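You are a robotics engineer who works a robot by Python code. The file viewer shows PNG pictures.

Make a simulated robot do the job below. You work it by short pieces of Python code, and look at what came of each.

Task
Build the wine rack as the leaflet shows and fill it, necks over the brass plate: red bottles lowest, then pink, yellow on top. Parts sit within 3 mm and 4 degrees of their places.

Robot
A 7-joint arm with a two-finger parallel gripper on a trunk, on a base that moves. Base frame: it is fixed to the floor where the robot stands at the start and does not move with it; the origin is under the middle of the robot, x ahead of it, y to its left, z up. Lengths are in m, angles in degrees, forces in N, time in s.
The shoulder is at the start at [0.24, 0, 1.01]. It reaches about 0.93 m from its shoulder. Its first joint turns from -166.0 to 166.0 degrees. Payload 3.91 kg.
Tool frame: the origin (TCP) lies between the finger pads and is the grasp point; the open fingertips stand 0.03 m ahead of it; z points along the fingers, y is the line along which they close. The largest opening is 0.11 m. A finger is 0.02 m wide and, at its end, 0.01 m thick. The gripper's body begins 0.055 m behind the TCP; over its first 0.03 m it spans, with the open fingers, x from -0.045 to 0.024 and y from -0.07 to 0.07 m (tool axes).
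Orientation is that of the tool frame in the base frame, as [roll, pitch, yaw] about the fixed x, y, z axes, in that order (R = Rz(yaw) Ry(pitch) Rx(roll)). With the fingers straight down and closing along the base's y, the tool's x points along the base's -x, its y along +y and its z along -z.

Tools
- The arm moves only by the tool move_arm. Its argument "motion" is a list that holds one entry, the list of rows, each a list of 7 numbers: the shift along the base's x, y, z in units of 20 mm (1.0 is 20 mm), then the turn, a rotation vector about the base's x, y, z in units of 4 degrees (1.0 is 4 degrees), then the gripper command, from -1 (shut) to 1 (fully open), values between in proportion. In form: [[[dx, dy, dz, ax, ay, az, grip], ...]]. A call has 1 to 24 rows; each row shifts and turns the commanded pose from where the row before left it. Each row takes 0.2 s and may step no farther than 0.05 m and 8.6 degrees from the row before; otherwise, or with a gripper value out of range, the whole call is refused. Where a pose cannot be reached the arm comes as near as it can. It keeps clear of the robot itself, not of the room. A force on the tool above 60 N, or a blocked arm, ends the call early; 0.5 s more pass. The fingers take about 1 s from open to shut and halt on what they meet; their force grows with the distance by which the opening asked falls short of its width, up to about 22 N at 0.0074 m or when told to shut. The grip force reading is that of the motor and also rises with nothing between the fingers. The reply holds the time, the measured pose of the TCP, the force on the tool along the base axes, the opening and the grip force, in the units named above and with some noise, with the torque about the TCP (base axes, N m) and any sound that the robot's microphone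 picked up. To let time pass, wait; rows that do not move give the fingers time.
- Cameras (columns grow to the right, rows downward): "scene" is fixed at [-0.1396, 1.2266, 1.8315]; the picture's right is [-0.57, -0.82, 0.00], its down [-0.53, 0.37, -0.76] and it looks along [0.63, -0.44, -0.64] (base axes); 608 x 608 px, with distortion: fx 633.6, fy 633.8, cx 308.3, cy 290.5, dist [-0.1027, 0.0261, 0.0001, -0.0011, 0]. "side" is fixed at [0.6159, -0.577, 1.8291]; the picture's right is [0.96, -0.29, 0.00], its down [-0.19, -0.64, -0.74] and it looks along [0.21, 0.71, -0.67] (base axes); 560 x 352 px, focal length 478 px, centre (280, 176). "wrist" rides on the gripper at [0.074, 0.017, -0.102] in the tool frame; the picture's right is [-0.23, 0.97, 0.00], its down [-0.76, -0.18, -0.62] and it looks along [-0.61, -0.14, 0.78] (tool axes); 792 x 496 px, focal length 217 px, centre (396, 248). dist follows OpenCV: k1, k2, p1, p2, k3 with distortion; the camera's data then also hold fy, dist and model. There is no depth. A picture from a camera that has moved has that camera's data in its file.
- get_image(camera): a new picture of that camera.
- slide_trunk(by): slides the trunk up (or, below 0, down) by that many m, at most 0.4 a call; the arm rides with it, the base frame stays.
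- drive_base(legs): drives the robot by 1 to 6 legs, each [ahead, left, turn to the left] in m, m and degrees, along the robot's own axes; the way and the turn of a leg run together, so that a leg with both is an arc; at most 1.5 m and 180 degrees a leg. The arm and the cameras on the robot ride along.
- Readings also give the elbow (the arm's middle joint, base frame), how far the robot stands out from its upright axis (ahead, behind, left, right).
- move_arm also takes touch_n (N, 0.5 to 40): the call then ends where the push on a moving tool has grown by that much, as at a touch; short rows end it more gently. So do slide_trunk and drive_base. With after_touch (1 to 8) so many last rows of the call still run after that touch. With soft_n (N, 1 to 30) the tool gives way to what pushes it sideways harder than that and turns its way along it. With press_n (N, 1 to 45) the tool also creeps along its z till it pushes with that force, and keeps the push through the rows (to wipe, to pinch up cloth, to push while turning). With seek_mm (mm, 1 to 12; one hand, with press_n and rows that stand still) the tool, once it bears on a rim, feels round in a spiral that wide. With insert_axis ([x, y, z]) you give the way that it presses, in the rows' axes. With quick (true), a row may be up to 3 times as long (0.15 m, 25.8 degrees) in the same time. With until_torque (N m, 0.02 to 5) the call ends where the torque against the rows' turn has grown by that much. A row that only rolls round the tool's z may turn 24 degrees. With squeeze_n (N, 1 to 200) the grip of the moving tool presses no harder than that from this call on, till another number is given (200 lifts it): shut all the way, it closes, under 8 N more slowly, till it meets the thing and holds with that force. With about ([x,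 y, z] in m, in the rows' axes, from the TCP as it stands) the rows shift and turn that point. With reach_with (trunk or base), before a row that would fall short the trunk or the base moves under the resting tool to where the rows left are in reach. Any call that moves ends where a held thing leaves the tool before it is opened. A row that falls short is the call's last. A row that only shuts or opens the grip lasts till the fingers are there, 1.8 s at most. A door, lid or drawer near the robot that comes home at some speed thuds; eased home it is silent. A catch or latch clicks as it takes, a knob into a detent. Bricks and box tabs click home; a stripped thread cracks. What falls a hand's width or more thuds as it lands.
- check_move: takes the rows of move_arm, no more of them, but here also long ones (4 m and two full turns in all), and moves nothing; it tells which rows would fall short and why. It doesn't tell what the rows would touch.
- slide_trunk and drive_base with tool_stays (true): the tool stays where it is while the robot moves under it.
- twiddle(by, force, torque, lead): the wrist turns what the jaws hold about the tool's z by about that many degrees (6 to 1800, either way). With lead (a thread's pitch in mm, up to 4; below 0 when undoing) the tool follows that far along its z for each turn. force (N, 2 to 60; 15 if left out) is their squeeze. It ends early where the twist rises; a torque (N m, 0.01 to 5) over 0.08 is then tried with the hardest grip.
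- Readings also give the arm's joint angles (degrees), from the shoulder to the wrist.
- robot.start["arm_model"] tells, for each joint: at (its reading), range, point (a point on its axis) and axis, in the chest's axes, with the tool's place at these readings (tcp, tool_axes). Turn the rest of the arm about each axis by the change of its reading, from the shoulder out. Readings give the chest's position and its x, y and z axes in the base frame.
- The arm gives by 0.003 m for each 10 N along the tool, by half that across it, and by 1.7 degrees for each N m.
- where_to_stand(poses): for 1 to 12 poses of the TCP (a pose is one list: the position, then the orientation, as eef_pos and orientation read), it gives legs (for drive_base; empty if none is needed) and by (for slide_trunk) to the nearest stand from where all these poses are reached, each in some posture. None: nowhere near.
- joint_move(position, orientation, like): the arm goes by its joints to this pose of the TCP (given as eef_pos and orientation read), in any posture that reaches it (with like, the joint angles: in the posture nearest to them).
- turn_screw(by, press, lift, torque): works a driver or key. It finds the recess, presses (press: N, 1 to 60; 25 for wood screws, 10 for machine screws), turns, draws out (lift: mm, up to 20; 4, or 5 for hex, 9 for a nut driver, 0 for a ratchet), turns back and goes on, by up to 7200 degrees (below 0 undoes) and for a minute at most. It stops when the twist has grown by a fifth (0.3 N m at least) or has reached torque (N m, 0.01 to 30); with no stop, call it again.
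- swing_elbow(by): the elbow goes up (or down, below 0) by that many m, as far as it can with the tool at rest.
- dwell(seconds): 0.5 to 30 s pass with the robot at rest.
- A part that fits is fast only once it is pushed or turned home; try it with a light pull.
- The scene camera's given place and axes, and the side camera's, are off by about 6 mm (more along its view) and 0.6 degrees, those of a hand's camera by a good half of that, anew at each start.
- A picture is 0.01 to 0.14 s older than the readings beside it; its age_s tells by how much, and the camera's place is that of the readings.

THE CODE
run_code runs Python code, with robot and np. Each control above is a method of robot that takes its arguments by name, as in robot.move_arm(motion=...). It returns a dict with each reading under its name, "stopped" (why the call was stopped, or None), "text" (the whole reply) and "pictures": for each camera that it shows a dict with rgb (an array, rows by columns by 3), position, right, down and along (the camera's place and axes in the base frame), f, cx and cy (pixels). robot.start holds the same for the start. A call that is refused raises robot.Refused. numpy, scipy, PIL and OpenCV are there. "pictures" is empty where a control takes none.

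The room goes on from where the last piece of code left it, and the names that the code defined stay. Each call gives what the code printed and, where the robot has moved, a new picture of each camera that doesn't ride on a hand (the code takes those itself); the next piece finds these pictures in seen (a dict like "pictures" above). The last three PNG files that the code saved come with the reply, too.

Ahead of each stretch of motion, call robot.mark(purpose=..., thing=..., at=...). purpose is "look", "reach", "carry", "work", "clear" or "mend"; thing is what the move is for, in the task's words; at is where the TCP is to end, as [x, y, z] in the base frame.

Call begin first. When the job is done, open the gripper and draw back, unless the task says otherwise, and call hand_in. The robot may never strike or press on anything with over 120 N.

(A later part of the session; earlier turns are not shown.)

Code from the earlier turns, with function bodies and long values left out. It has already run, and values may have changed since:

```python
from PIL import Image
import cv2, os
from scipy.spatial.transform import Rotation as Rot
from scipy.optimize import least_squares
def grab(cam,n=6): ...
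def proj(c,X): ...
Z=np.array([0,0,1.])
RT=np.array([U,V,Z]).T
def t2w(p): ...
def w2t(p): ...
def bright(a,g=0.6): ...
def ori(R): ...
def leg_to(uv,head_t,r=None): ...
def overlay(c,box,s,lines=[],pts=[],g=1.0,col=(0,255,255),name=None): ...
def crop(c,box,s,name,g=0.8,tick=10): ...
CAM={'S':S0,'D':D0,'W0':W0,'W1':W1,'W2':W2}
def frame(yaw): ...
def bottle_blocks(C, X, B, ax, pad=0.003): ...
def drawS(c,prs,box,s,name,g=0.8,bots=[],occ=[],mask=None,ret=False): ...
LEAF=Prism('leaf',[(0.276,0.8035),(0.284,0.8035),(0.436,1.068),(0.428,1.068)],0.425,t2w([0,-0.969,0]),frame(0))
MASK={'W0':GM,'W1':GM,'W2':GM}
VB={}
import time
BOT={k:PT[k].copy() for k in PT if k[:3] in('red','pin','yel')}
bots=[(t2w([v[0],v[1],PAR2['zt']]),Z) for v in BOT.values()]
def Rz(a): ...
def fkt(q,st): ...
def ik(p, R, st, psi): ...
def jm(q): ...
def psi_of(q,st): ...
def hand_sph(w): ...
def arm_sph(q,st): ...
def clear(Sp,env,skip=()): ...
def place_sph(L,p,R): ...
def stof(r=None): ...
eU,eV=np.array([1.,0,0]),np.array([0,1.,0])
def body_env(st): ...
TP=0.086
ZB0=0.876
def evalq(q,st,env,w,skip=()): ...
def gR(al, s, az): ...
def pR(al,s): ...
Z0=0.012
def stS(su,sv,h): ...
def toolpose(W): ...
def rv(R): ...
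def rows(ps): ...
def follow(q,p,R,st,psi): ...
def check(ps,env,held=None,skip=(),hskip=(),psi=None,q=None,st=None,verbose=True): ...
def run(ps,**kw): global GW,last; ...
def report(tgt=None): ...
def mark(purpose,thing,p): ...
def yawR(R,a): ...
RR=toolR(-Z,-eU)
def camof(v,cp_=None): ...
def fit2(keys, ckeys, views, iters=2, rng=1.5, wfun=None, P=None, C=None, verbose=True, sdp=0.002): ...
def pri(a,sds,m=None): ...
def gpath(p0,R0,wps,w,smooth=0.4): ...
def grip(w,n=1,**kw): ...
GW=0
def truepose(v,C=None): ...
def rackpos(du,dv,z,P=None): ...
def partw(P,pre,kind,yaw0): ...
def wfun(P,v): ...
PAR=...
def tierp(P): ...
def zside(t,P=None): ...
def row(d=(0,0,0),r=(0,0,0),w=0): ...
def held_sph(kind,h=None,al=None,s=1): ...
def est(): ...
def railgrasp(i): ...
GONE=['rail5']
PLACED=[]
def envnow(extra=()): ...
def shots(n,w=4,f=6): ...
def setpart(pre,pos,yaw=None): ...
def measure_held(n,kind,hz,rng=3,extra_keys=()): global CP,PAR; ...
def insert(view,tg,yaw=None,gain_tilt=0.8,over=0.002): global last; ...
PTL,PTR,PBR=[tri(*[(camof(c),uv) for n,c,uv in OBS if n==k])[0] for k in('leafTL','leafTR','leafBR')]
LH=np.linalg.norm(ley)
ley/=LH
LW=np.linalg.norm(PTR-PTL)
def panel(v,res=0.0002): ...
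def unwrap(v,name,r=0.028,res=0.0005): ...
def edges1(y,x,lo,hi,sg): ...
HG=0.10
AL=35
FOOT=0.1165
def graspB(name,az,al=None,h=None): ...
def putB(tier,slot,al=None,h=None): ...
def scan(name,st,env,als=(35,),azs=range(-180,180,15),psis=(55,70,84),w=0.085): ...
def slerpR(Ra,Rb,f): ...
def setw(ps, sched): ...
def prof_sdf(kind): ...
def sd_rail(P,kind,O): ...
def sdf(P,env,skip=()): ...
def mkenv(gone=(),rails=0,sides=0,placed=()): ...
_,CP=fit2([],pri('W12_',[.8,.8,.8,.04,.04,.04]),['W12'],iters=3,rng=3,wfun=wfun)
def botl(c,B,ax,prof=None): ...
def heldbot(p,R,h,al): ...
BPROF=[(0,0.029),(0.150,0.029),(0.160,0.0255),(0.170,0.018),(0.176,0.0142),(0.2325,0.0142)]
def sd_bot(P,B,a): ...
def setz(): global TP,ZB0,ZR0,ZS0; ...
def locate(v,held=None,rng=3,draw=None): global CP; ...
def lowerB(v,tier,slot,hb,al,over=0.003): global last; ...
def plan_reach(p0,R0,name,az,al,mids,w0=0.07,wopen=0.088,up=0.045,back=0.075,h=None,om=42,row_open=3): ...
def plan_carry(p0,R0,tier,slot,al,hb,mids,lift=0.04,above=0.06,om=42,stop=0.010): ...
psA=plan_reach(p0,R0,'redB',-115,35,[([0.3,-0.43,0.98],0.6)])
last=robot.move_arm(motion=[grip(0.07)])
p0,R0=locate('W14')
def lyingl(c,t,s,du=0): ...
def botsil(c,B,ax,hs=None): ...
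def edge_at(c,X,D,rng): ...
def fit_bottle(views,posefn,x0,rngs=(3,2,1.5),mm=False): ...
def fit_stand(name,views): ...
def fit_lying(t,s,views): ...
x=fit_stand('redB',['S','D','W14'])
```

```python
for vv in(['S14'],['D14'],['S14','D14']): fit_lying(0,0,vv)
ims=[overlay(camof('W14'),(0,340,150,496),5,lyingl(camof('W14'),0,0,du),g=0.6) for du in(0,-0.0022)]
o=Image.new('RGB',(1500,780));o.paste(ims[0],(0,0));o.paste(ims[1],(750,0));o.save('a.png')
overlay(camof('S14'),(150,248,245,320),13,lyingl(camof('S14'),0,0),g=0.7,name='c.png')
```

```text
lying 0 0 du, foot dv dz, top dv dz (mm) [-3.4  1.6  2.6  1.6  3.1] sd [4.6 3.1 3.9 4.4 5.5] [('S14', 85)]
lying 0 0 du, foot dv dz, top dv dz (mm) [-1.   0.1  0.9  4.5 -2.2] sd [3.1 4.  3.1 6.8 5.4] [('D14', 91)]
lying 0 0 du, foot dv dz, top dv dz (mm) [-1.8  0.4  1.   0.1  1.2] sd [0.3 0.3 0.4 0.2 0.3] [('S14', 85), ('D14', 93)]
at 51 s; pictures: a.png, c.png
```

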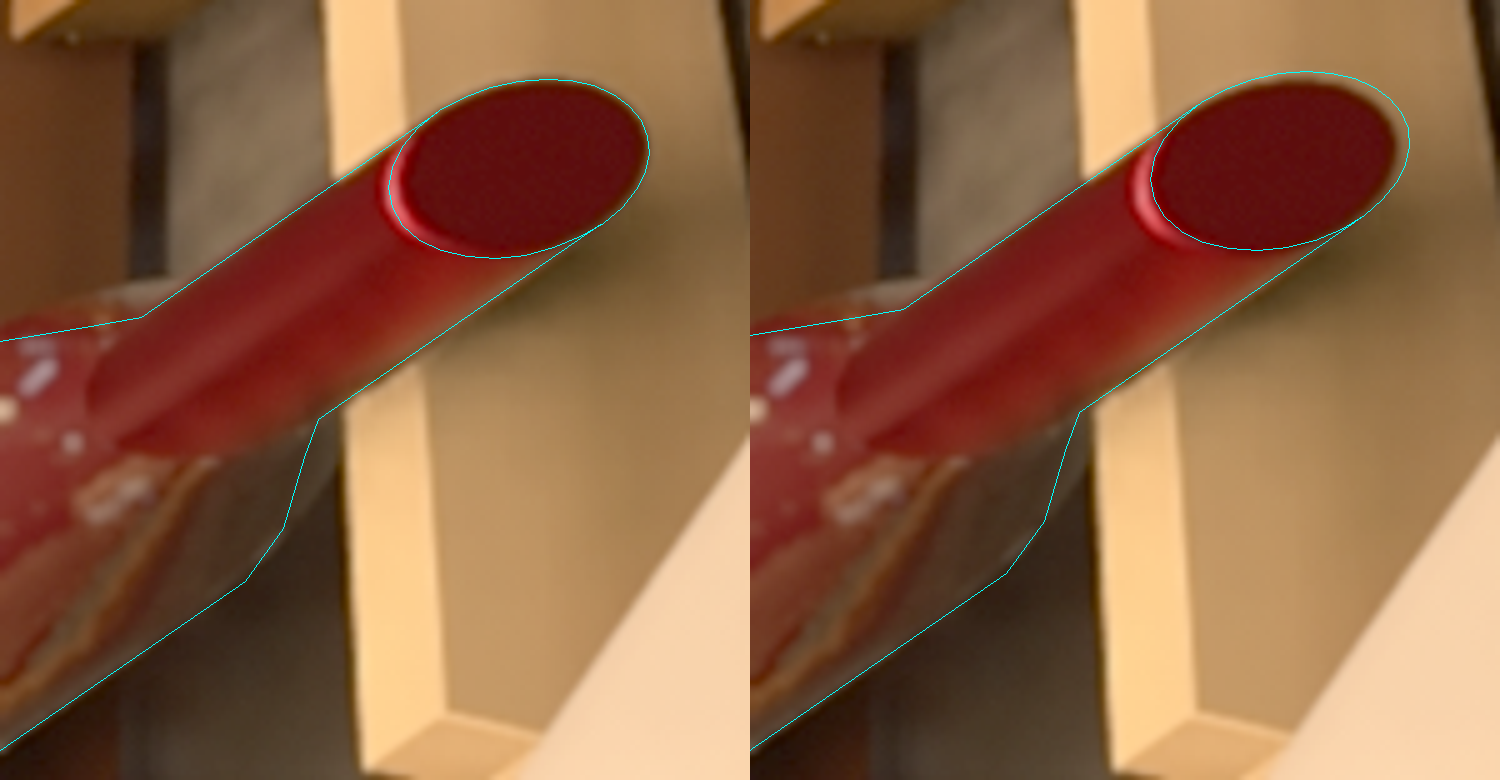

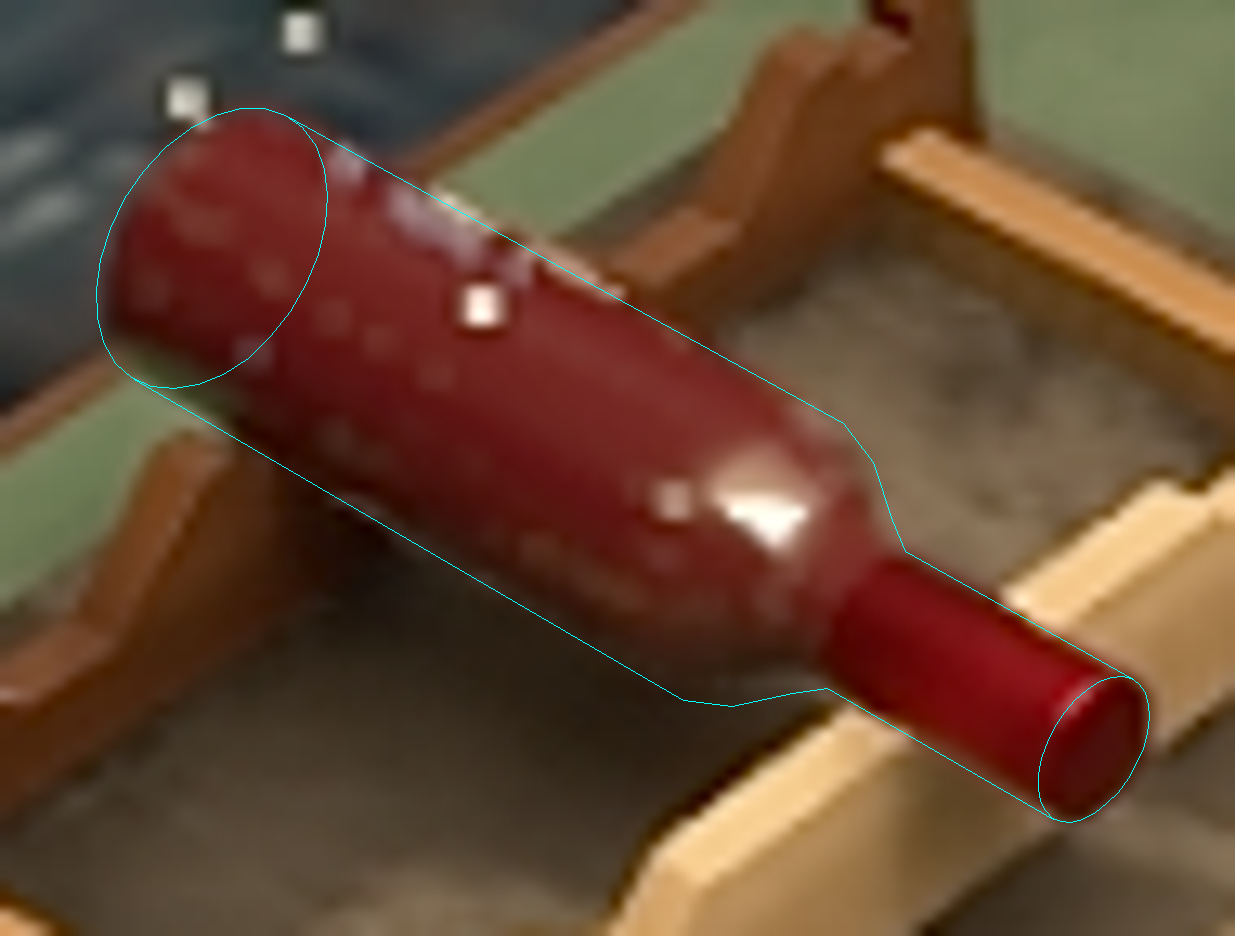

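```python
_botsil=botsil
def botsil(c,B,ax):
    X,D=_botsil(c,B,ax);k=np.r_[np.arange(80),np.arange(100,120)];return X[k],D[k]
fit_lying(0,0,['S14','D14','W14'])
def take_bottle(name,v,al):
    # shut on the bottle, centring sideways in the same call; returns pose, grip height, and depth of the axis
    global last
    p0,R0=truepose(v);b=np.array([*BOT[name][:2],PAR['zt']]);e=(b-p0)@R0[:,1];d=R0[:,1]*e
    rw=([row(d,w=GW)] if abs(e)>0.0015 else [])+grip(0)
    if abs(e)<=0.0015: d=0*d
    last=robot.move_arm(motion=[rw]);report();p0=p0+d
    return p0,R0,(R0.T@(b-p0-R0[:,1]*((b-p0)@R0[:,1])),R0.T@Z)
def putfrom(inh,tier,slot,al):
    # inh: foot and axis of the bottle in the tool frame
    R=yawR(pR(al,1),PAR['ryaw']);a=R@inh[1];want=Rz(np.radians(PAR['ryaw']))@-eU;R=Rot.from_rotvec(np.cross(a,want)).as_matrix()@R
    return rackpos(FOOT,0.08*slot,ZB0+TP*tier)-R@inh[0],R
def plan_carry(p0,R0,tgt,mids,lift=0.04,above=0.06,om=42,stop=0.010):
    t,Rt=tgt
    wps=[(p0+[0,0,lift],R0,0.12)] if lift else []
    wps+=[(np.array(m,float),slerpR(R0,Rt,f),0.22,om) for m,f in mids]+[(t+[0,0,above],Rt,0.2,om),(t+[0,0,stop],Rt,0.08)]
    return gpath(p0,R0,wps,0.0)
def locate(v,inh=None,rng=3,draw=None):
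    global CP
    if inh is not None:
        p,R=toolpose(CAM[v]);VB[v]=list(VB.get(v,bots))+[(t2w(p+R@inh[0]),RT@R@inh[1])]
    _,CP=fit2([],pri(v+'_',[.8,.8,.8,.04,.04,.04]),[v],iters=3,rng=rng,wfun=wfun)
    if draw: drawS(camof(v),wfun(PAR,v),(0,0,792,400),1.9,draw,g=0.7,bots=VB.get(v,bots),occ=[LEAF],mask=MASK[v])
    return truepose(v)
def lowerB(v,tgt,over=0.0025):
    global last
    p0,R0=truepose(v);t,Rt=tgt;d=t-p0;r=np.degrees(rv(Rt@R0.T));print('shift',d*1000,'turn',r)
    n=int(np.ceil(-(d[2]-over+0.002)/0.004))
    rw=[row([d[0],d[1],-0.002],r)]+[row([0,0,(d[2]-over+0.002)/n])]*n+[row()]
    last=robot.move_arm(motion=[rw],touch_n=7);return report((t,Rt))
GW=0.088
p0,R0,INH=take_bottle('redB','W14',35);print(INH)
Wg=grab('wrist',2)
TG=putfrom(INH,0,1,35);GONE.append('redB')
psB=plan_carry(p0,R0,TG,[([0.22,-0.45,0.99],0.25)])
res,_=check(psB,envnow(),held=held_sph('bot',HG,35),hskip=['table'])
assert res['arm'][0]>0.025 and res['held'][0]>0.004 and res['fing'][0]>0.002
mark('carry','red bottle',TG[0])
run(psB)
vs=shots(15);locate('W15',INH)
def heldpic(vs,Wg,inh):
    p,R=truepose(vs[0]);B=t2w(p+R@inh[0]);a=RT@R@inh[1]
    o=Image.new('RGB',(1584,496+520));o.paste(Image.fromarray(bright(Wg['rgb'],0.7)),(0,0));o.paste(Image.fromarray(bright(CAM[vs[0]]['rgb'],0.7)),(792,0))
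    for i,v in enumerate(vs[1:]):
        c=camof(v);x,y=proj(c,B+a*0.116)[0].astype(int);w,h,s=(99,65,8) if v[0]=='D' else (132,86,6)
        o.paste(overlay(c,(x-w//2,y-h//2,x-w//2+w,y-h//2+h),s,botl(c,B,a),g=0.7),(792*i,496))
    o.save('a.png')
heldpic(vs,Wg,INH)
```

```text
lying 0 0 du, foot dv dz, top dv dz (mm) [-2.5  0.2  0.4  0.5  1.2] sd [0.3 0.4 0.6 0.2 0.2] [('S14', 63), ('D14', 77), ('W14', 56)]
t 52.4 at [ 0.1017 -0.4601  0.9045] F [-0.2  0.4 -0.5] T [0.01 0.03 0.01] w 0.0573 g 22.3 stop None
    q [-92.1, 83.0, 109.5, 127.0, 54.1, 93.2, 106.2] psi 88 shz 1.1583 []
(array([-0.0798, -0.    ,  0.0676]), array([ 0.8197, -0.005 , -0.5727]))
20 rows {'arm': (0.0813, 'rail3', 0.0), 'hand': (0.0331, 'B00', 20.0), 'fing': (0.0317, 'B00', 20.0), 'self': (0.0675, 'legs', 0.5), 'joint': (18.5, 4.0, 3.0), 'held': (0.007, 'R1', 20.0), 'heldself': (0.123, '', 0.5), 'ok': True, 'step': np.float64(7.3)} end [-55.  83. 100. 115. 125.  57. 135.] psi 91
t 57.0 at [ 0.4782 -0.4332  0.8927] err mm [ 2.5  0.1 -1.6] deg [0.12 0.3  0.06] F [ 0.3  0.3 -6.4] T [-0.    0.09  0.03] w 0.0573 g 21.7 stop None
    q [-54.6, 82.3, 99.8, 114.8, 124.8, 57.8, 135.6] psi 91 shz 1.1584 []
W15 224 0.29; 
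W15_0 -0.12(0.05), W15_1 -0.40(0.10), W15_2 0.47(0.05), W15_3 0.01(0.03), W15_4 -0.02(0.04), W15_5 -0.03(0.03)
at 57 s; pictures: scene, side, a.png
```

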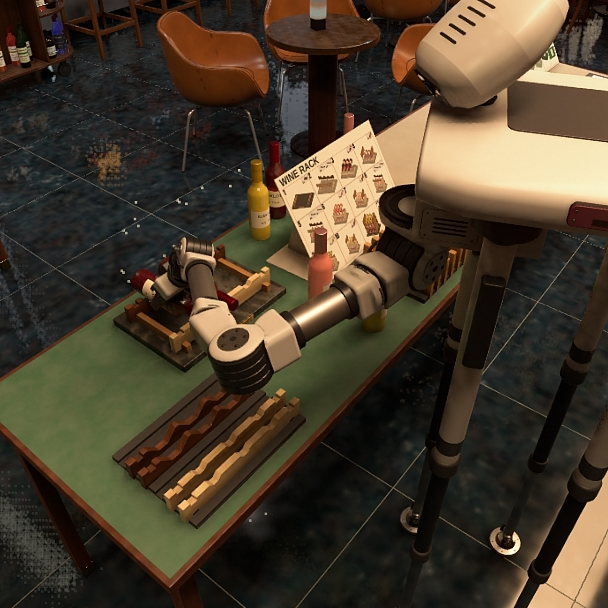

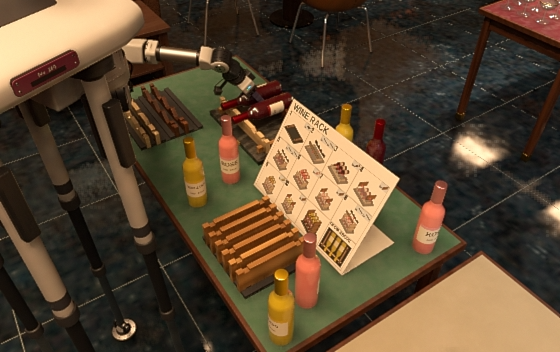

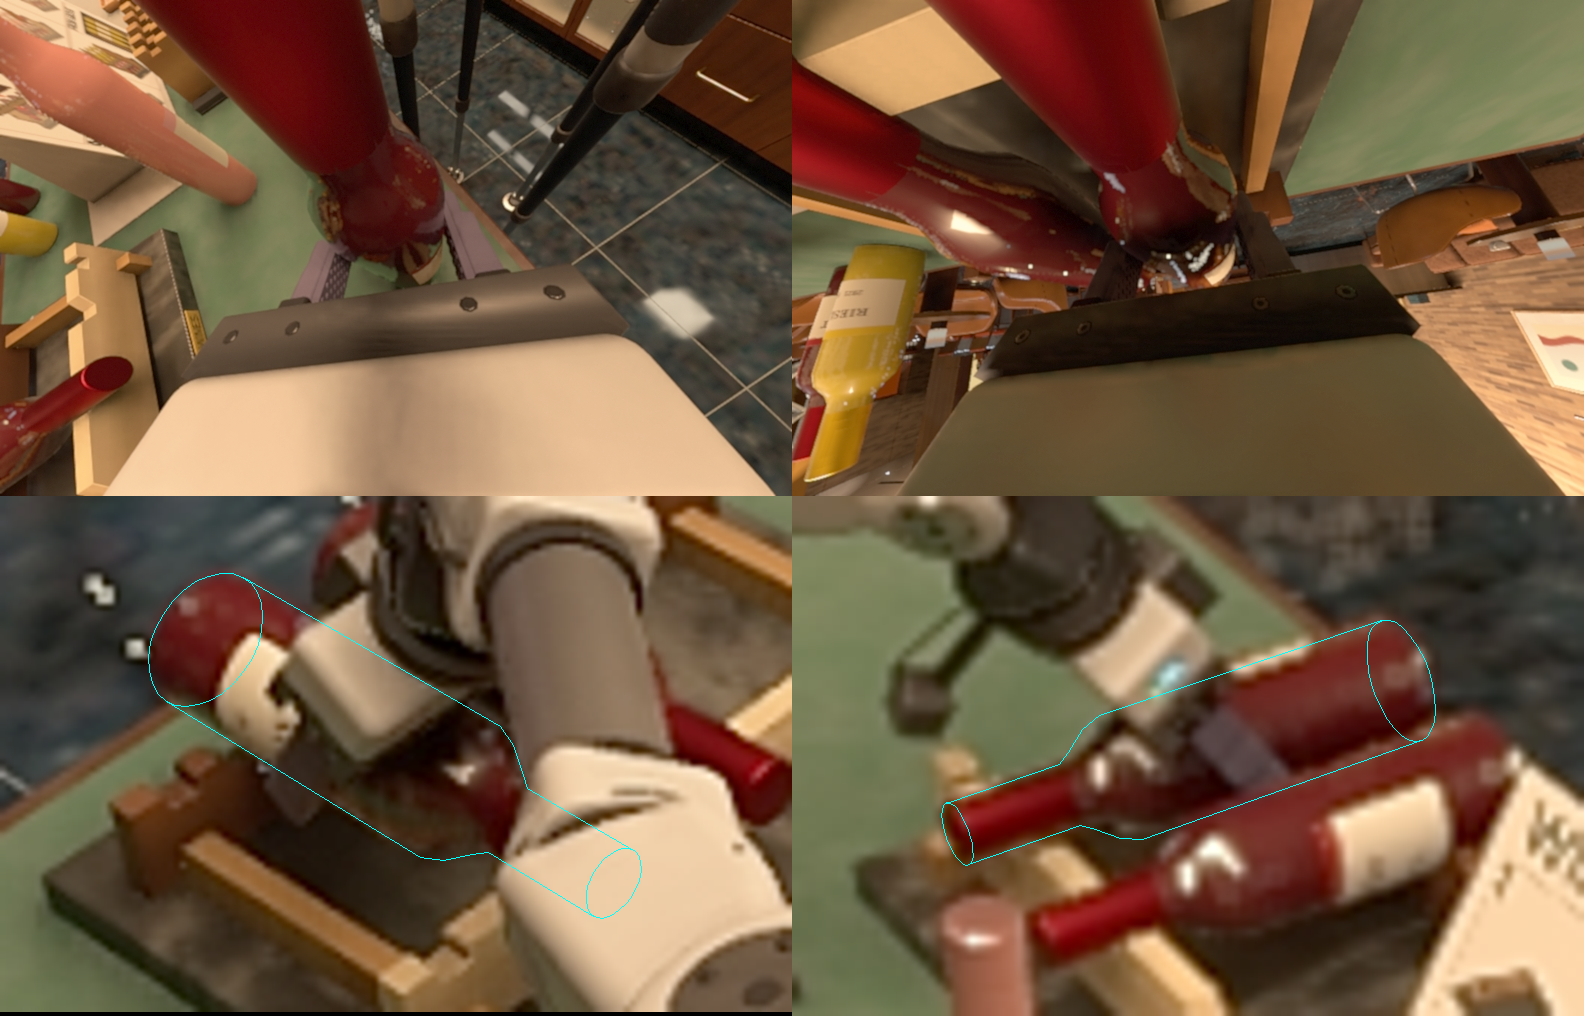

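```python
lowerB('W15',TG)
def setprof(rn,L,rb=0.029):
    global BPROF
    BPROF=[(0,rb),(0.150,rb),(0.160,0.0255),(0.170,0.018),(0.176,rn),(L,rn)]
for nm,vv in(('pinkA',['S','D','W2','W14']),('yelA',['S','D','W2','W12']),('redA',['S','D','W2','W3','W12']),('yelB',['S','D','W0']),('pinkB',['S','D','W2'])):
    def pf(x): setprof(x[2],x[3],x[4]);return t2w([x[0],x[1],PAR['zt']]),Z
    print(nm,*fit_bottle(vv,pf,np.r_[BOT[nm][:2],0.0142,0.2325,0.029]))
def pf(x):
    setprof(x[1],0.2325);B=rackpos(FOOT+x[0],0,ZB0+x[2]*0.05);return t2w(B),-frame(PAR['ryaw'])[:,0]
print(fit_bottle(['S14','D14','W14'],pf,np.r_[0,0.0142,0]))
setprof(0.0142,0.2325)
```

```text
shift [-2.3485  0.3504 -8.9385] turn [-0.128  -0.282  -0.0242]
t 58.2 at [ 0.4761 -0.4346  0.8842] err mm [ 0.4 -1.3 -0.1] deg [-0.17 -0.13  0.05] F [-1.3 -0.2 -3.5] T [0.01 0.16 0.04] w 0.0573 g 22.1 stop None
    q [-55.1, 81.3, 100.8, 114.8, 126.4, 56.7, 135.3] psi 92 shz 1.1585 []
pinkA [ 0.2353 -0.6919  0.0144  0.2342  0.0286] [0.0001 0.0001 0.0001 0.0002 0.0001] [('S', 94), ('D', 98), ('W2', 81), ('W14', 48)]
yelA [ 0.1015 -0.7274  0.0143  0.2332  0.0289] [0.0001 0.0001 0.0001 0.0002 0.0001] [('S', 94), ('D', 97), ('W2', 87), ('W12', 23)]
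redA [ 0.279  -0.5497  0.0142  0.2335  0.0286] [0.0001 0.0001 0.0001 0.0002 0.0001] [('S', 98), ('D', 76), ('W2', 63), ('W3', 78), ('W12', 52)]
yelB [ 0.0684 -1.2348  0.0142  0.2337  0.0289] [0.0001 0.0001 0.0001 0.0003 0.0001] [('S', 93), ('D', 92), ('W0', 68)]
pinkB [ 0.1747 -1.188   0.0142  0.2336  0.0287] [0.0001 0.0001 0.0001 0.0002 0.0001] [('S', 95), ('D', 95), ('W2', 96)]
(array([-0.0009,  0.0145,  0.0075]), array([0.0002, 0.0001, 0.0019]), [('S14', 64), ('D14', 75), ('W14', 56)])
at 58 s; pictures: scene, side
```

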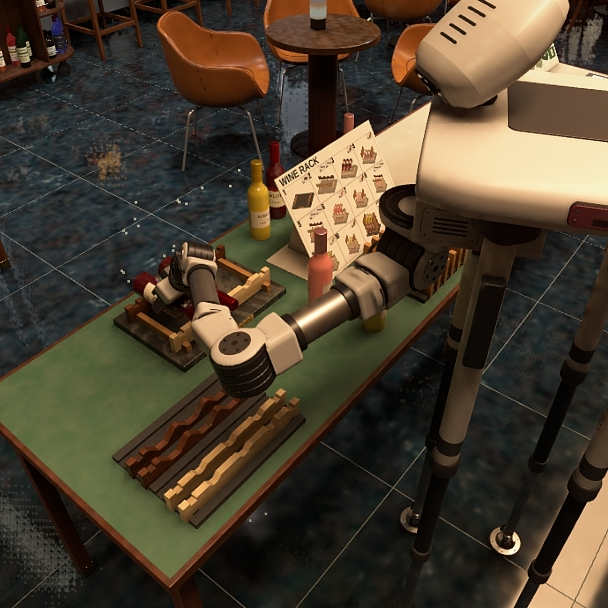

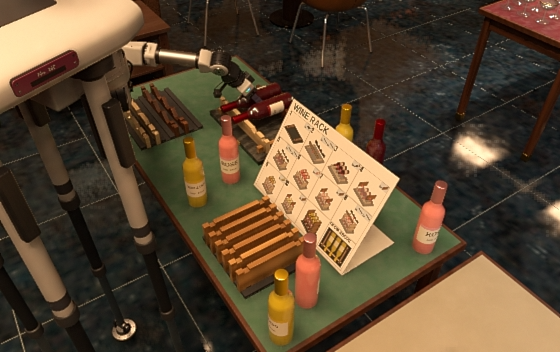

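```python
setprof(0.0144,0.2335);FOOT=0.1167
PLACED.append((0,1))
_mk2=mkenv
def mkenv(gone=(),rails=0,sides=0,placed=()):
    e=_mk2(gone,rails,sides,placed);a,b,c=w2t(PTL),w2t(PTR),w2t(PBR);ex=(b-a)/np.linalg.norm(b-a);ey=RT.T@ley;n=np.cross(ex,ey)
    e['leaf']=('box',(a+c)/2,np.array([LW/2+0.002,LH/2+0.002,0.004]),np.array([ex,ey,n]).T)
    e['leafback']=('box',np.array([0.435,-0.968,0.905]),np.array([0.035,0.15,0.105]),Rz(np.radians(1.9)))
    return e
def scanB(name,env,stands,als,azs,psis,top=14,hs=(None,)):
    out=[];H,n=hand_sph(0.088)
    for al in als:
      for h in hs:
        for az in azs:
            p,R=graspB(name,az,al,h);Hs=place_sph(H,p,R);hc=clear(Hs,env,[name])
            if hc[0]<0.012: continue
            for sS in stands:
                st=stS(*sS)
                for psi in psis:
                    for q in ik(p,R,st,psi):
                        if q[1]>0 and jm(q)>4:
                            A,_,_=arm_sph(q,st);c=clear(A,env);b=clear(np.r_[A[5:],Hs],body_env(st))
                            out.append((min(c[0],hc[0]+0.01,b[0]+0.02),al,az,sS,psi,c,hc,q.round().astype(int).tolist()))
    out.sort(key=lambda x:-x[0]);seen_=set();k=0
    for o in out:
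        key=(o[1],o[2],o[3],o[7][5]>0)
        if key in seen_: continue
        seen_.add(key);print(*o[1:]);k+=1
        if k>=top: break
t0=time.time()
scanB('redC',envnow(),[(0.05,v,0) for v in(-0.7,-0.8,-0.9)],(35,40),range(-180,180,15),(45,55,70),top=30);print(time.time()-t0)
```

```text
40 105 (0.05, -0.9, 0) 45 (0.0595, 'redC') (0.0703, 'leafback') [-4, 103, 134, 68, -103, -103, 23]
40 105 (0.05, -0.9, 0) 45 (0.0595, 'redC') (0.0703, 'leafback') [-4, 103, 134, 68, 77, 103, -157]
35 105 (0.05, -0.9, 0) 45 (0.0579, 'leaf') (0.0706, 'leafback') [-2, 101, 135, 65, -101, -107, 24]
35 105 (0.05, -0.9, 0) 45 (0.0579, 'leaf') (0.0706, 'leafback') [-2, 101, 135, 65, 79, 107, -156]
40 90 (0.05, -0.9, 0) 45 (0.0488, 'pinkC') (0.0636, 'yelC') [-7, 107, 134, 79, -95, -97, 27]
40 90 (0.05, -0.9, 0) 45 (0.0488, 'pinkC') (0.0636, 'yelC') [-7, 107, 134, 79, 85, 97, -153]
40 90 (0.05, -0.8, 0) 45 (0.0487, 'pinkC') (0.0636, 'yelC') [7, 103, 135, 66, -100, -102, 28]
40 90 (0.05, -0.8, 0) 45 (0.0487, 'pinkC') (0.0636, 'yelC') [7, 103, 135, 66, 80, 102, -152]
40 120 (0.05, -0.9, 0) 45 (0.0486, 'leaf') (0.0666, 'yelC') [-3, 100, 135, 56, -111, -108, 19]
40 120 (0.05, -0.9, 0) 45 (0.0486, 'leaf') (0.0666, 'yelC') [-3, 100, 135, 56, 69, 108, -161]
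40 105 (0.05, -0.8, 0) 45 (0.0433, 'leaf') (0.0703, 'leafback') [9, 99, 135, 53, -107, -108, 24]
40 105 (0.05, -0.8, 0) 45 (0.0433, 'leaf') (0.0703, 'leafback') [9, 99, 135, 53, 73, 108, -156]
35 90 (0.05, -0.9, 0) 45 (0.0386, 'pinkC') (0.0633, 'yelC') [-5, 105, 134, 77, -92, -101, 27]
35 90 (0.05, -0.9, 0) 45 (0.0386, 'pinkC') (0.0633, 'yelC') [-5, 105, 134, 77, 88, 101, -153]
35 90 (0.05, -0.8, 0) 45 (0.0384, 'pinkC') (0.0633, 'yelC') [9, 101, 135, 63, -97, -106, 29]
35 90 (0.05, -0.8, 0) 45 (0.0384, 'pinkC') (0.0633, 'yelC') [9, 101, 135, 63, 83, 106, -151]
40 90 (0.05, -0.7, 0) 45 (0.0237, 'leaf') (0.0636, 'yelC') [22, 95, 136, 42, -102, -107, 35]
40 90 (0.05, -0.7, 0) 45 (0.0237, 'leaf') (0.0636, 'yelC') [22, 95, 136, 42, 78, 107, -145]
40 -150 (0.05, -0.9, 0) 45 (0.0177, 'leaf') (0.0223, 'yelC') [-17, 94, 136, 39, 17, 105, 140]
40 75 (0.05, -0.7, 0) 45 (0.0165, 'leafback') (0.0411, 'leafback') [18, 101, 135, 60, -95, -100, 36]
40 75 (0.05, -0.7, 0) 45 (0.0165, 'leafback') (0.0411, 'leafback') [18, 101, 135, 60, 85, 100, -144]
40 75 (0.05, -0.9, 0) 70 (0.0165, 'leafback') (0.0411, 'leafback') [-19, 95, 113, 90, -67, -109, 35]
40 75 (0.05, -0.9, 0) 70 (0.0165, 'leafback') (0.0411, 'leafback') [-19, 95, 113, 90, 113, 109, -145]
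40 75 (0.05, -0.8, 0) 45 (0.0163, 'leafback') (0.0411, 'leafback') [4, 106, 134, 78, -91, -95, 31]
40 75 (0.05, -0.8, 0) 45 (0.0163, 'leafback') (0.0411, 'leafback') [4, 106, 134, 78, 89, 95, -149]
40 -150 (0.05, -0.8, 0) 45 (0.0114, 'leaf') (0.0223, 'yelC') [-8, 94, 136, 38, 12, 102, 134]
35 75 (0.05, -0.7, 0) 45 (0.0108, 'leafback') (0.0395, 'leafback') [20, 99, 136, 57, -92, -104, 37]
35 75 (0.05, -0.7, 0) 45 (0.0108, 'leafback') (0.0395, 'leafback') [20, 99, 136, 57, 88, 104, -143]
35 75 (0.05, -0.8, 0) 55 (0.0101, 'leafback') (0.0395, 'leafback') [2, 100, 126, 76, -81, -106, 31]
35 75 (0.05, -0.8, 0) 55 (0.0101, 'leafback') (0.0395, 'leafback') [2, 100, 126, 76, 99, 106, -149]
0.5671932697296143
at 58 s; pictures: none, as the robot has not moved
```

```python
SS=1
def graspB(name,az,al=None,h=None,s=None):
    R=gR(AL if al is None else al,s or SS,az);b=BOT[name];return np.array([b[0],b[1],PAR['zt']+(h or HG)])-Z0*R[:,2],R
def putfrom(inh,tier,slot,al,s=None):
    R=yawR(pR(al,s or SS),PAR['ryaw']);a=R@inh[1];want=Rz(np.radians(PAR['ryaw']))@-eU;R=Rot.from_rotvec(np.cross(a,want)).as_matrix()@R
    return rackpos(FOOT,0.08*slot,ZB0+TP*tier)-R@inh[0],R
def carry_st(p,R,sa,sb):
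    Ra,Rb=Rz(np.radians(sa[2])),Rz(np.radians(sb[2]));M=Rb@Ra.T
    return M@(p-[sa[0],sa[1],0])+[sb[0],sb[1],0],M@R
def check_drive(q,sa,sb,env,w,held=None):
    best={}
    for f in np.linspace(0,1,15):
        st=np.array(sa)+(np.array(sb)-np.array(sa))*f;A,p,R=arm_sph(q,st);Sp=np.r_[A,place_sph(hand_sph(w)[0],p,R)]
        for k,S_ in(('arm',Sp),)+((('held',place_sph(held,p,R)),) if held is not None else ()):
            c=clear(S_,env)
            if k not in best or c[0]<best[k][0]: best[k]=c
    print('drive',best);return best
SS=-1;Z0=0.014
stA=stof();stB=np.array(stS(0.04,-0.87,0));stB[3]=stA[3];env=envnow()
p0,R0=est()
for al,az in((38,97),):
    g,Rg=graspB('redC',az,al)
    Hs,n=hand_sph(0.088);print('own',clear(place_sph(Hs[:n],g,Rg),{'b':env['redC']}))
    hiB=np.array([0.585,-1.0,1.15]);RhB=slerpR(yawR(RR,7),Rg,0.25)
    hiA,RhA=carry_st(hiB,RhB,stB,stA);print(hiA)
    ps1=gpath(p0,R0,[(p0+[-0.005,0,0.05],R0,0.12),(hiA,RhA,0.22,42)],0.064)
    res,qs=check(ps1,env,skip=['B01'])
    for psi in(45,52,60,70):
        q=follow(qs[-1],hiA,RhA,stA,psi);print('psi',psi,q.round(),fkt(q,stA)[2]['E'])
        if jm(q)<0: continue
        check_drive(q,stA,stB,env,0.088)
        pre=g-0.07*Rg[:,2]+[0,0,0.02]
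        ps2=gpath(hiB,RhB,[([0.60,-1.02,1.06],slerpR(RhB,Rg,0.7),0.18),(pre,Rg,0.16),(g,Rg,0.1)],0.088)
        check(ps2,env,q=q,st=stB)
```

```text
own (0.0086, 'b')
[ 0.5035 -0.4839  1.15  ]
19 rows {'arm': (0.0958, 'R1', 0.0), 'hand': (0.015, 'B01', 0.0), 'fing': (0.0024, 'B00', 0.0), 'self': (0.1911, 'torso', 3.5), 'joint': (2.8, 6.0, 16.0), 'ok': True, 'step': np.float64(9.5)} end [-23. 109.  84.  77.  79. 111.  28.] psi 83
psi 45 [-18. 131. 116.  77.  51.  90.  38.] [ 0.1809 -0.427   1.3853]
psi 52 [-20. 128. 109.  77.  56.  94.  36.] [ 0.1845 -0.4106  1.3683]
psi 60 [-22. 123. 102.  77.  62.  98.  33.] [ 0.1897 -0.3946  1.3469]
drive {'arm': (0.0791, 'yelA')}
13 rows {'arm': (0.0342, 'pinkC', 9.0), 'hand': (0.0086, 'redC', 13.0), 'fing': (0.0145, 'redC', 11.0), 'self': (0.1905, 'torso', 0.0), 'joint': (1.3, 2.0, 0.0), 'ok': True, 'step': np.float64(5.4)} end [ -2. 101. 130.  66.  85. 106.  27.] psi 50
psi 70 [-23. 117.  94.  77.  70. 104.  31.] [ 0.1975 -0.3791  1.3176]
drive {'arm': (0.0791, 'yelA')}
13 rows {'arm': (0.0342, 'pinkC', 9.0), 'hand': (0.0086, 'redC', 13.0), 'fing': (0.0145, 'redC', 11.0), 'self': (0.2026, 'torso', 0.0), 'joint': (2.5, 6.0, 5.0), 'ok': True, 'step': np.float64(8.3)} end [ -2. 101. 130.  66.  85. 106.  27.] psi 50
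at 58 s; pictures: none, as the robot has not moved
```

```python
for sS in((0.04,-0.87,0),(0.05,-0.87,0)):
  stB=np.array(stS(*sS));stB[3]=stA[3]
  for al,az in((36,92),(38,90),(38,100)):
    g,Rg=graspB('redC',az,al);s=''
    for psi in(40,45,50,55,60,65,70):
        for q in ik(g,Rg,stB,psi):
            if q[1]>0 and q[5]>0:
                A,_,_=arm_sph(q,stB);s+=' | %d: J6 %d leaf %d pink %d'%(psi,q[5],1000*clear(A,{k:env[k] for k in('leaf','leafback')})[0],1000*clear(A,{'p':env['pinkC']})[0])
    print(sS,al,az,s)
```

```text
(0.04, -0.87, 0) 36 92  | 40: J6 99 leaf 60 pink 40 | 45: J6 102 leaf 55 pink 40 | 50: J6 105 leaf 48 pink 40 | 55: J6 108 leaf 40 pink 40 | 60: J6 111 leaf 32 pink 40 | 65: J6 114 leaf 19 pink 40 | 70: J6 116 leaf 5 pink 40
(0.04, -0.87, 0) 38 90  | 40: J6 97 leaf 58 pink 42 | 45: J6 100 leaf 58 pink 42 | 50: J6 103 leaf 53 pink 42 | 55: J6 106 leaf 45 pink 42 | 60: J6 109 leaf 37 pink 42 | 65: J6 112 leaf 25 pink 42 | 70: J6 114 leaf 10 pink 42
(0.04, -0.87, 0) 38 100  | 40: J6 101 leaf 61 pink 57 | 45: J6 104 leaf 56 pink 57 | 50: J6 107 leaf 50 pink 57 | 55: J6 109 leaf 39 pink 57 | 60: J6 112 leaf 27 pink 57 | 65: J6 114 leaf 15 pink 57 | 70: J6 117 leaf 3 pink 57
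(0.05, -0.87, 0) 36 92  | 40: J6 99 leaf 63 pink 41 | 45: J6 102 leaf 61 pink 41 | 50: J6 105 leaf 54 pink 41 | 55: J6 108 leaf 46 pink 41 | 60: J6 111 leaf 33 pink 41 | 65: J6 114 leaf 19 pink 41 | 70: J6 117 leaf 4 pink 40
(0.05, -0.87, 0) 38 90  | 40: J6 97 leaf 57 pink 43 | 45: J6 100 leaf 57 pink 43 | 50: J6 103 leaf 57 pink 43 | 55: J6 106 leaf 51 pink 43 | 60: J6 109 leaf 40 pink 43 | 65: J6 112 leaf 25 pink 43 | 70: J6 115 leaf 10 pink 42
(0.05, -0.87, 0) 38 100  | 40: J6 101 leaf 68 pink 57 | 45: J6 104 leaf 63 pink 57 | 50: J6 106 leaf 55 pink 57 | 55: J6 109 leaf 42 pink 57 | 60: J6 112 leaf 29 pink 57 | 65: J6 115 leaf 16 pink 57 | 70: J6 117 leaf 2 pink 57
at 58 s; pictures: none, as the robot has not moved
```

```python
stB=np.array(stS(0.045,-0.87,0));stB[3]=stA[3]
g,Rg=graspB('redC',98,36)
hiB=np.array([0.585,-0.995,1.145]);RhB=slerpR(yawR(RR,8),Rg,0.25);hiA,RhA=carry_st(hiB,RhB,stB,stA)
def check_joint(qa,qb,st,env,w,held=None):
    best={}
    for f in np.linspace(0,1,21):
        q=np.array(qa)+(np.array(qb)-np.array(qa))*f;A,p,R=arm_sph(q,st);Sp=np.r_[A,place_sph(hand_sph(w)[0],p,R)]
        for k,S_,e in(('arm',Sp,env),('self',Sp[5:],body_env(st)))+((('held',place_sph(held,p,R),env),) if held is not None else ()):
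            c=clear(S_,e)
            if k not in best or c[0]<best[k][0]: best[k]=c+(round(f,2),)
    print('joint',np.round(qb),best);return best
def jmove(p,R,q):
    global last
    last=robot.joint_move(position=[float(x) for x in t2w(p)],orientation=[float(x) for x in ori(RT@R)],like=[float(x) for x in q]);return report((p,R))
p0,R0=est()
ps1=gpath(p0,R0,[(p0+[-0.012,0.001,0.085],R0,0.14)],0.064)
res,qs=check(ps1,env,skip=['B01']);qh=follow(qs[-1],hiA,RhA,stA,62);b=check_joint(qs[-1],qh,stA,env,0.064)
assert b['arm'][0]>0.02 and jm(qh)>1
mark('clear','red bottle',ps1[-1][0])
last=robot.move_arm(motion=[[row([0,0.0005,0],w=0.064)]+grip(0.064,3)]);report()
run(ps1)
mark('reach','red bottle',hiA)
jmove(hiA,RhA,qh);print(last['text'])
vs=shots(16);locate('W16',draw='a.png');fit_lying(0,0,vs);fit_lying(0,1,vs)
```

```text
5 rows {'arm': (0.0958, 'R1', 0.0), 'hand': (0.015, 'B01', 0.0), 'fing': (0.0024, 'B00', 0.0), 'self': (0.1797, 'torso', 5.0), 'joint': (27.8, 4.0, 5.0), 'ok': True, 'step': np.float64(3.3)} end [-57.  87.  92. 119. 116.  63. 137.] psi 92
joint [-23. 121. 100.  78.  64.  99.  31.] {'arm': (0.038, 'B01', np.float64(0.15)), 'self': (0.1792, 'torso', np.float64(0.1))}
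t 59.4 at [ 0.4761 -0.4343  0.8824] F [-0.  -0.4 -0.1] T [0.01 0.03 0.02] w 0.0644 g 0.1 stop None
    q [-55.1, 81.2, 100.9, 114.7, 126.5, 56.6, 135.3] psi 92 shz 1.1585 []
t 61.0 at [ 0.4632 -0.4328  0.9671] err mm [-1.1  0.2 -2.2] deg [-0.05  0.1   0.17] F [ 0.2 -0.2 -0.8] T [ 0.02  0.   -0.02] w 0.0644 g 0.2 stop None
    q [-57.2, 87.8, 92.8, 119.4, 116.6, 61.5, 136.2] psi 90 shz 1.1624 []
t 63.7 at [ 0.4959 -0.4803  1.1438] err mm [-1.   1.1 -1.2] deg [-0.07  0.17  0.21] F [-0.4 -0.6 -0.1] T [0.01 0.01 0.01] w 0.0644 g 0.0 stop None
    q [-23.4, 119.6, 98.3, 78.5, 66.0, 100.5, 29.9] psi 65 shz 1.162 []
time_s: 63.7
eef_pos: [0.9844, 0.828, 1.1452]
orientation: [179.9, 13.6, -40.4]
contact_force: [-0.2, -0.7, -0.1]
ft_torque: [0.01, 0.01, 0.01]
gripper_width: 0.0644
grasp_force: 0.0
joint angles: [-23.4, 119.6, 98.3, 78.5, 66.0, 100.5, 29.9]
elbow: [0.6587, 0.8352, 1.3345]
trunk travel left (down, up): [-0.676, 0.006]
robot x, y, heading: [0.3114, 0.4074, 41.4]
stands out: [0.842, 0.34, 0.34, 0.34]
chest position: [0.4211, 0.4991, 1.162]
chest axes: [[0.7502, 0.6612, -0.0001], [-0.6612, 0.7502, -0.0001], [0.0, 0.0001, 1.0]]
W16 721 0.13; 
W16_0 0.54(0.20), W16_1 0.31(0.27), W16_2 0.42(0.32), W16_3 0.03(0.04), W16_4 0.00(0.03), W16_5 0.03(0.02)
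lying 0 0 du, foot dv dz, top dv dz (mm) [-0.6  0.3  1.5  0.1  0.8] sd [0.1 0.2 0.3 0.1 0.2] [('W16', 85), ('S16', 91), ('D16', 70)]
lying 0 1 du, foot dv dz, top dv dz (mm) [ 0.7  0.4 -0.3 -0.1  1. ] sd [0.1 0.2 0.3 0.1 0.2] [('W16', 82), ('S16', 93), ('D16', 70)]
at 64 s; pictures: scene, side, a.png
```

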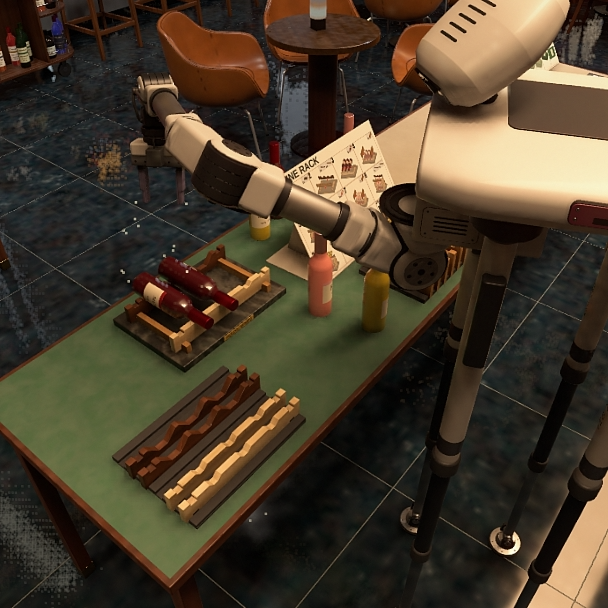

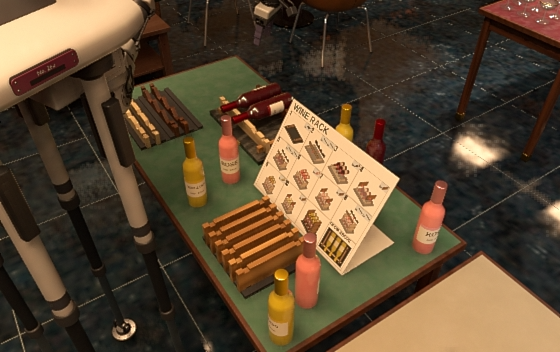

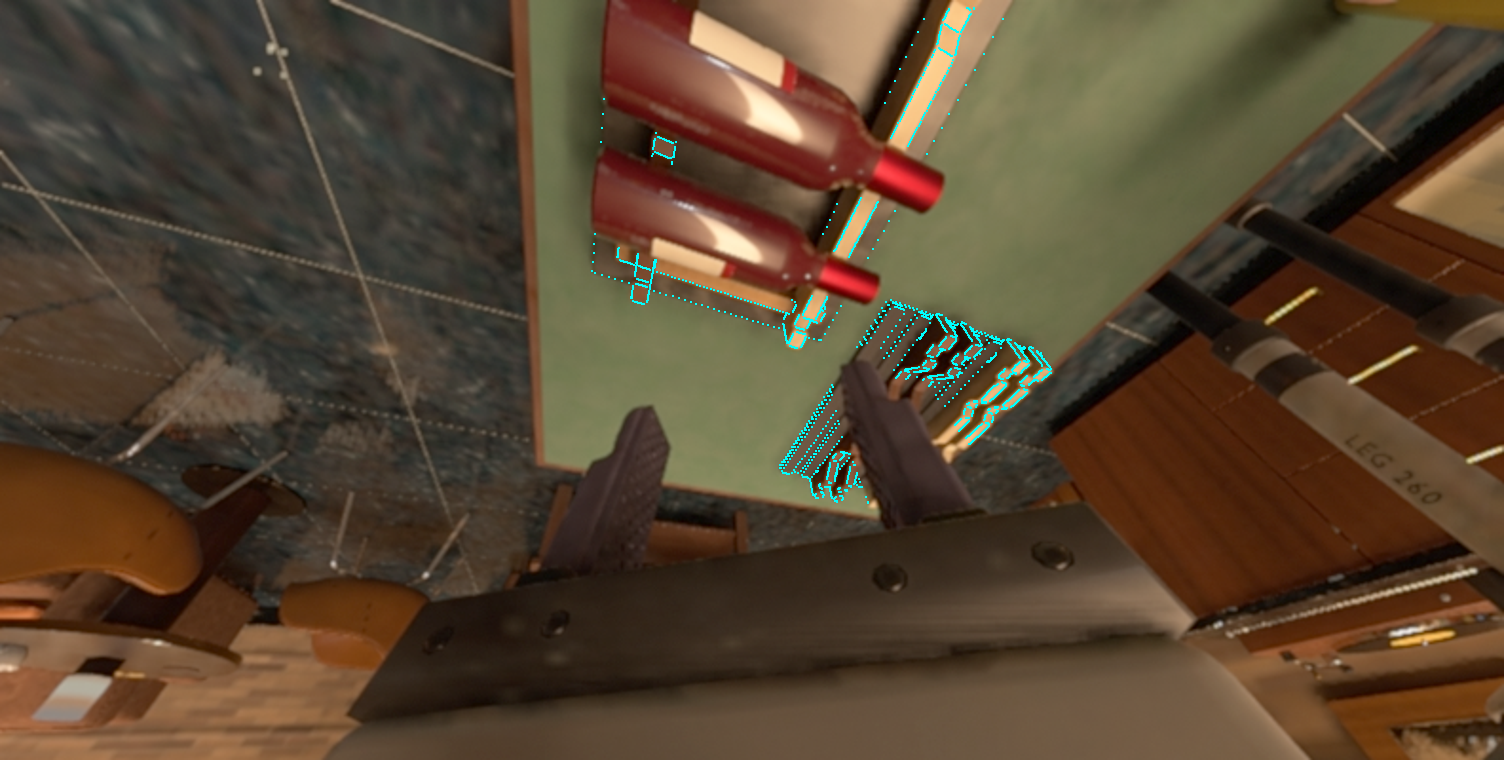

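```python
b=check_drive(last['joint angles'],stof(),stB,envnow(),0.064);assert b['arm'][0]>0.04
leg=leg_to(stB[:2],stB[2]);print(leg)
mark('reach','red bottle',hiB)
last=robot.drive_base(legs=[leg]);report((hiB,RhB));print(stof(),last['text'][-200:])
vs=shots(17);locate('W17',draw='a.png')
x=fit_stand('redC',['S','D','W3','W12','W13','W17'])
p0,R0=truepose('W17');BOT['redC'][:2]=x
g,Rg=graspB('redC',98,36);pre=g-0.045*Rg[:,2]+[0,0,0.03]
ps2=gpath(p0,R0,[([0.597,-1.0,1.05],slerpR(R0,Rg,0.6),0.18),(pre,Rg,0.14),(g,Rg,0.09)],0.088)
res,qs=check(ps2,envnow());print([round(psi_of(q,stof())) for q in qs[::2]]);print(robot.check_move(motion=[rows(ps2)])['text'])
```

```text
drive {'arm': (0.0778, 'redC')}
[0.029121622561245758, -0.18780803931269235, -24.79182256513267]
t 65.9 at [ 0.5826 -0.9944  1.144 ] err mm [-2.4  0.6 -1. ] deg [0.08 0.09 0.2 ] F [-0.1  0.1 -0.3] T [-0.03 -0.01 -0.04] w 0.0644 g 0.1 stop None
    q [-23.4, 119.6, 98.3, 78.3, 66.0, 100.6, 30.0] psi 65 shz 1.1618 []
[-0.1967 -0.8711  0.0246  1.1618] eading: [0.4307, 0.2529, 16.6]
stands out: [0.842, 0.34, 0.34, 0.34]
chest position: [0.5645, 0.2961, 1.1618]
chest axes: [[0.9582, 0.2861, 0.0003], [-0.2861, 0.9582, -0.0008], [-0.0005, 0.0007, 1.0]]
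W17 778 0.11; 
W17_0 -0.45(0.31), W17_1 -0.45(0.28), W17_2 0.98(0.36), W17_3 0.01(0.03), W17_4 -0.03(0.03), W17_5 0.00(0.02)
redC [ 0.5952 -0.9472] moved [-1.2  1.9] sd [0.06 0.12] [('S', 43), ('D', 61), ('W3', 69), ('W12', 15), ('W13', 50), ('W17', 92)]
12 rows {'arm': (0.038, 'pinkC', 8.0), 'hand': (0.0101, 'redC', 12.0), 'fing': (0.0145, 'redC', 10.0), 'self': (0.1954, 'torso', 0.0), 'joint': (3.1, 6.0, 6.5), 'ok': True, 'step': np.float64(5.9)} end [ -1. 100. 131.  66.  85. 107.  26.] psi 50
[65, 65, 63, 61, 59, 57, 54, 51, 50, 50, 50, 50, 50]
every row is in reach
at 66 s; pictures: scene, side, a.png
```

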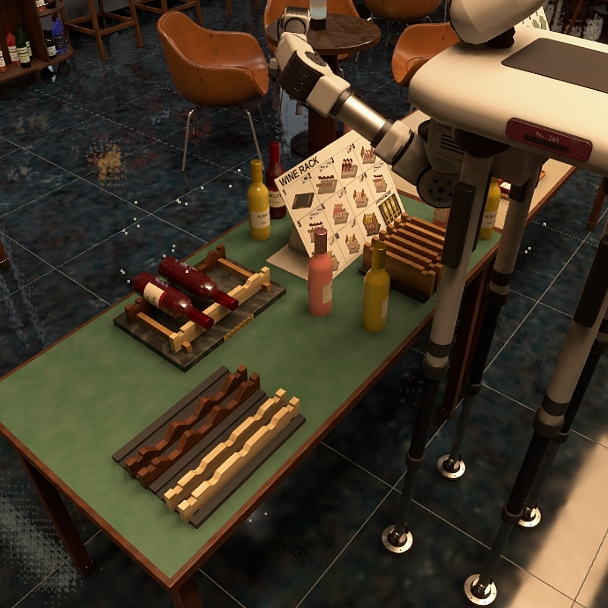

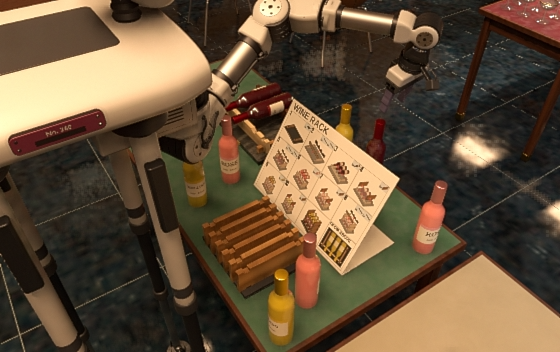

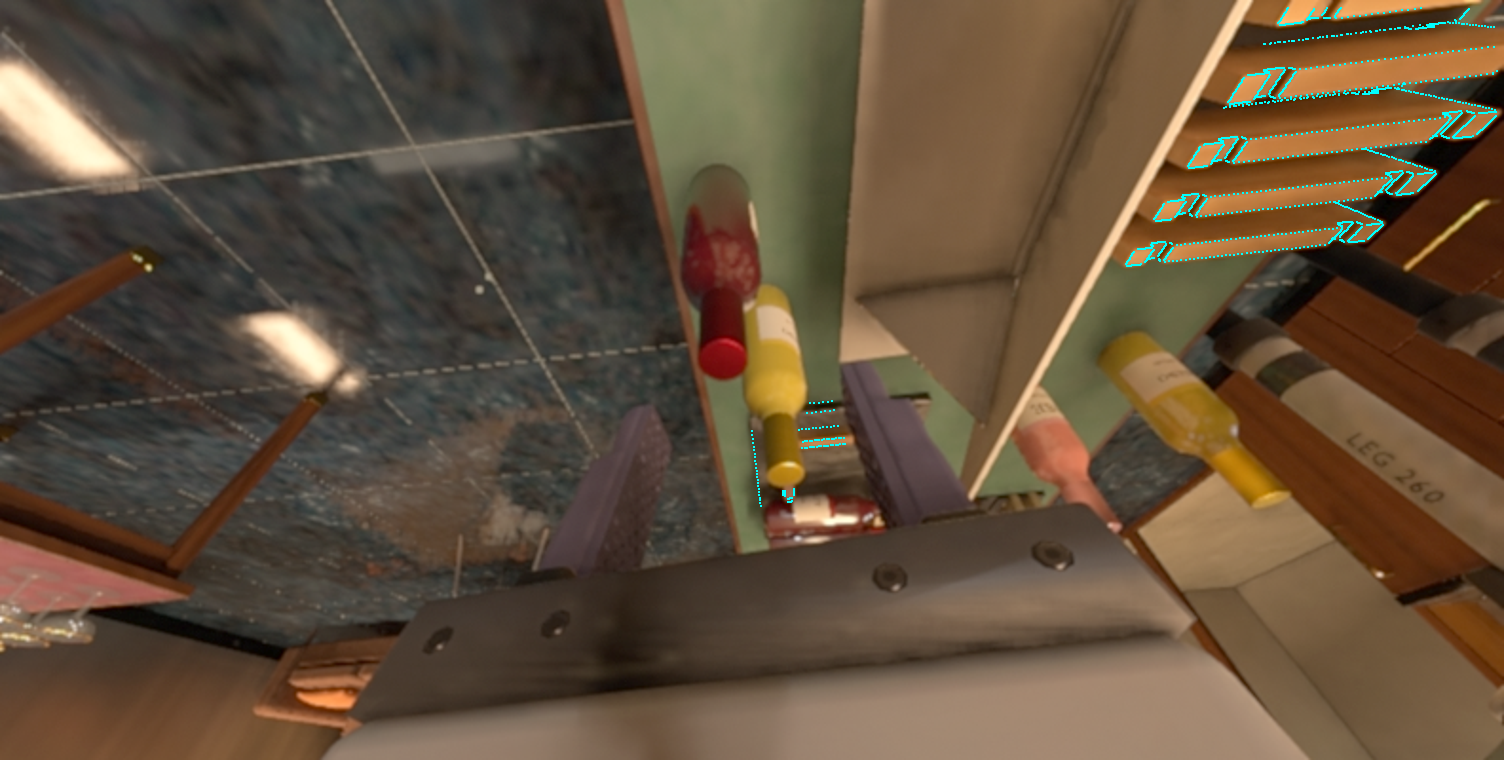

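```python
mark('reach','red bottle',g)
run(ps2)
print(evalq(last['joint angles'],stof(),envnow(),0.088))
vs=shots(18);p0,R0=locate('W18');print(p0-g)
c=camof('W18');overlay(c,(0,0,792,496),1.5,botl(c,t2w([*BOT['redC'][:2],PAR['zt']]),Z),g=0.7,name='a.png')
crop(CAM['D18'],(260,20,480,260),4.5,'b.png',g=0.7,tick=20)
```

```text
t 69.4 at [ 0.5984 -0.9583  0.9074] err mm [ 1.7  0.2 -1.5] deg [-0.04  0.05 -0.16] F [ 0.1 -0.3  0.6] T [-0.01  0.01  0.  ] w 0.0886 g 0.0 stop None
    q [-2.4, 98.1, 127.4, 65.6, 88.6, 109.3, 26.2] psi 54 shz 1.1619 []
((0.0436, 'leaf'), (0.0114, 'redC'), (0.0136, 'redC'), (0.262, 'torso'))
W18 106 0.21; 
W18_0 -0.50(0.52), W18_1 -0.02(0.72), W18_2 0.59(0.41), W18_3 0.00(0.04), W18_4 -0.00(0.04), W18_5 0.01(0.04)
[ 0.0012  0.0002 -0.0009]
at 69 s; pictures: scene, side, a.png, b.png
```

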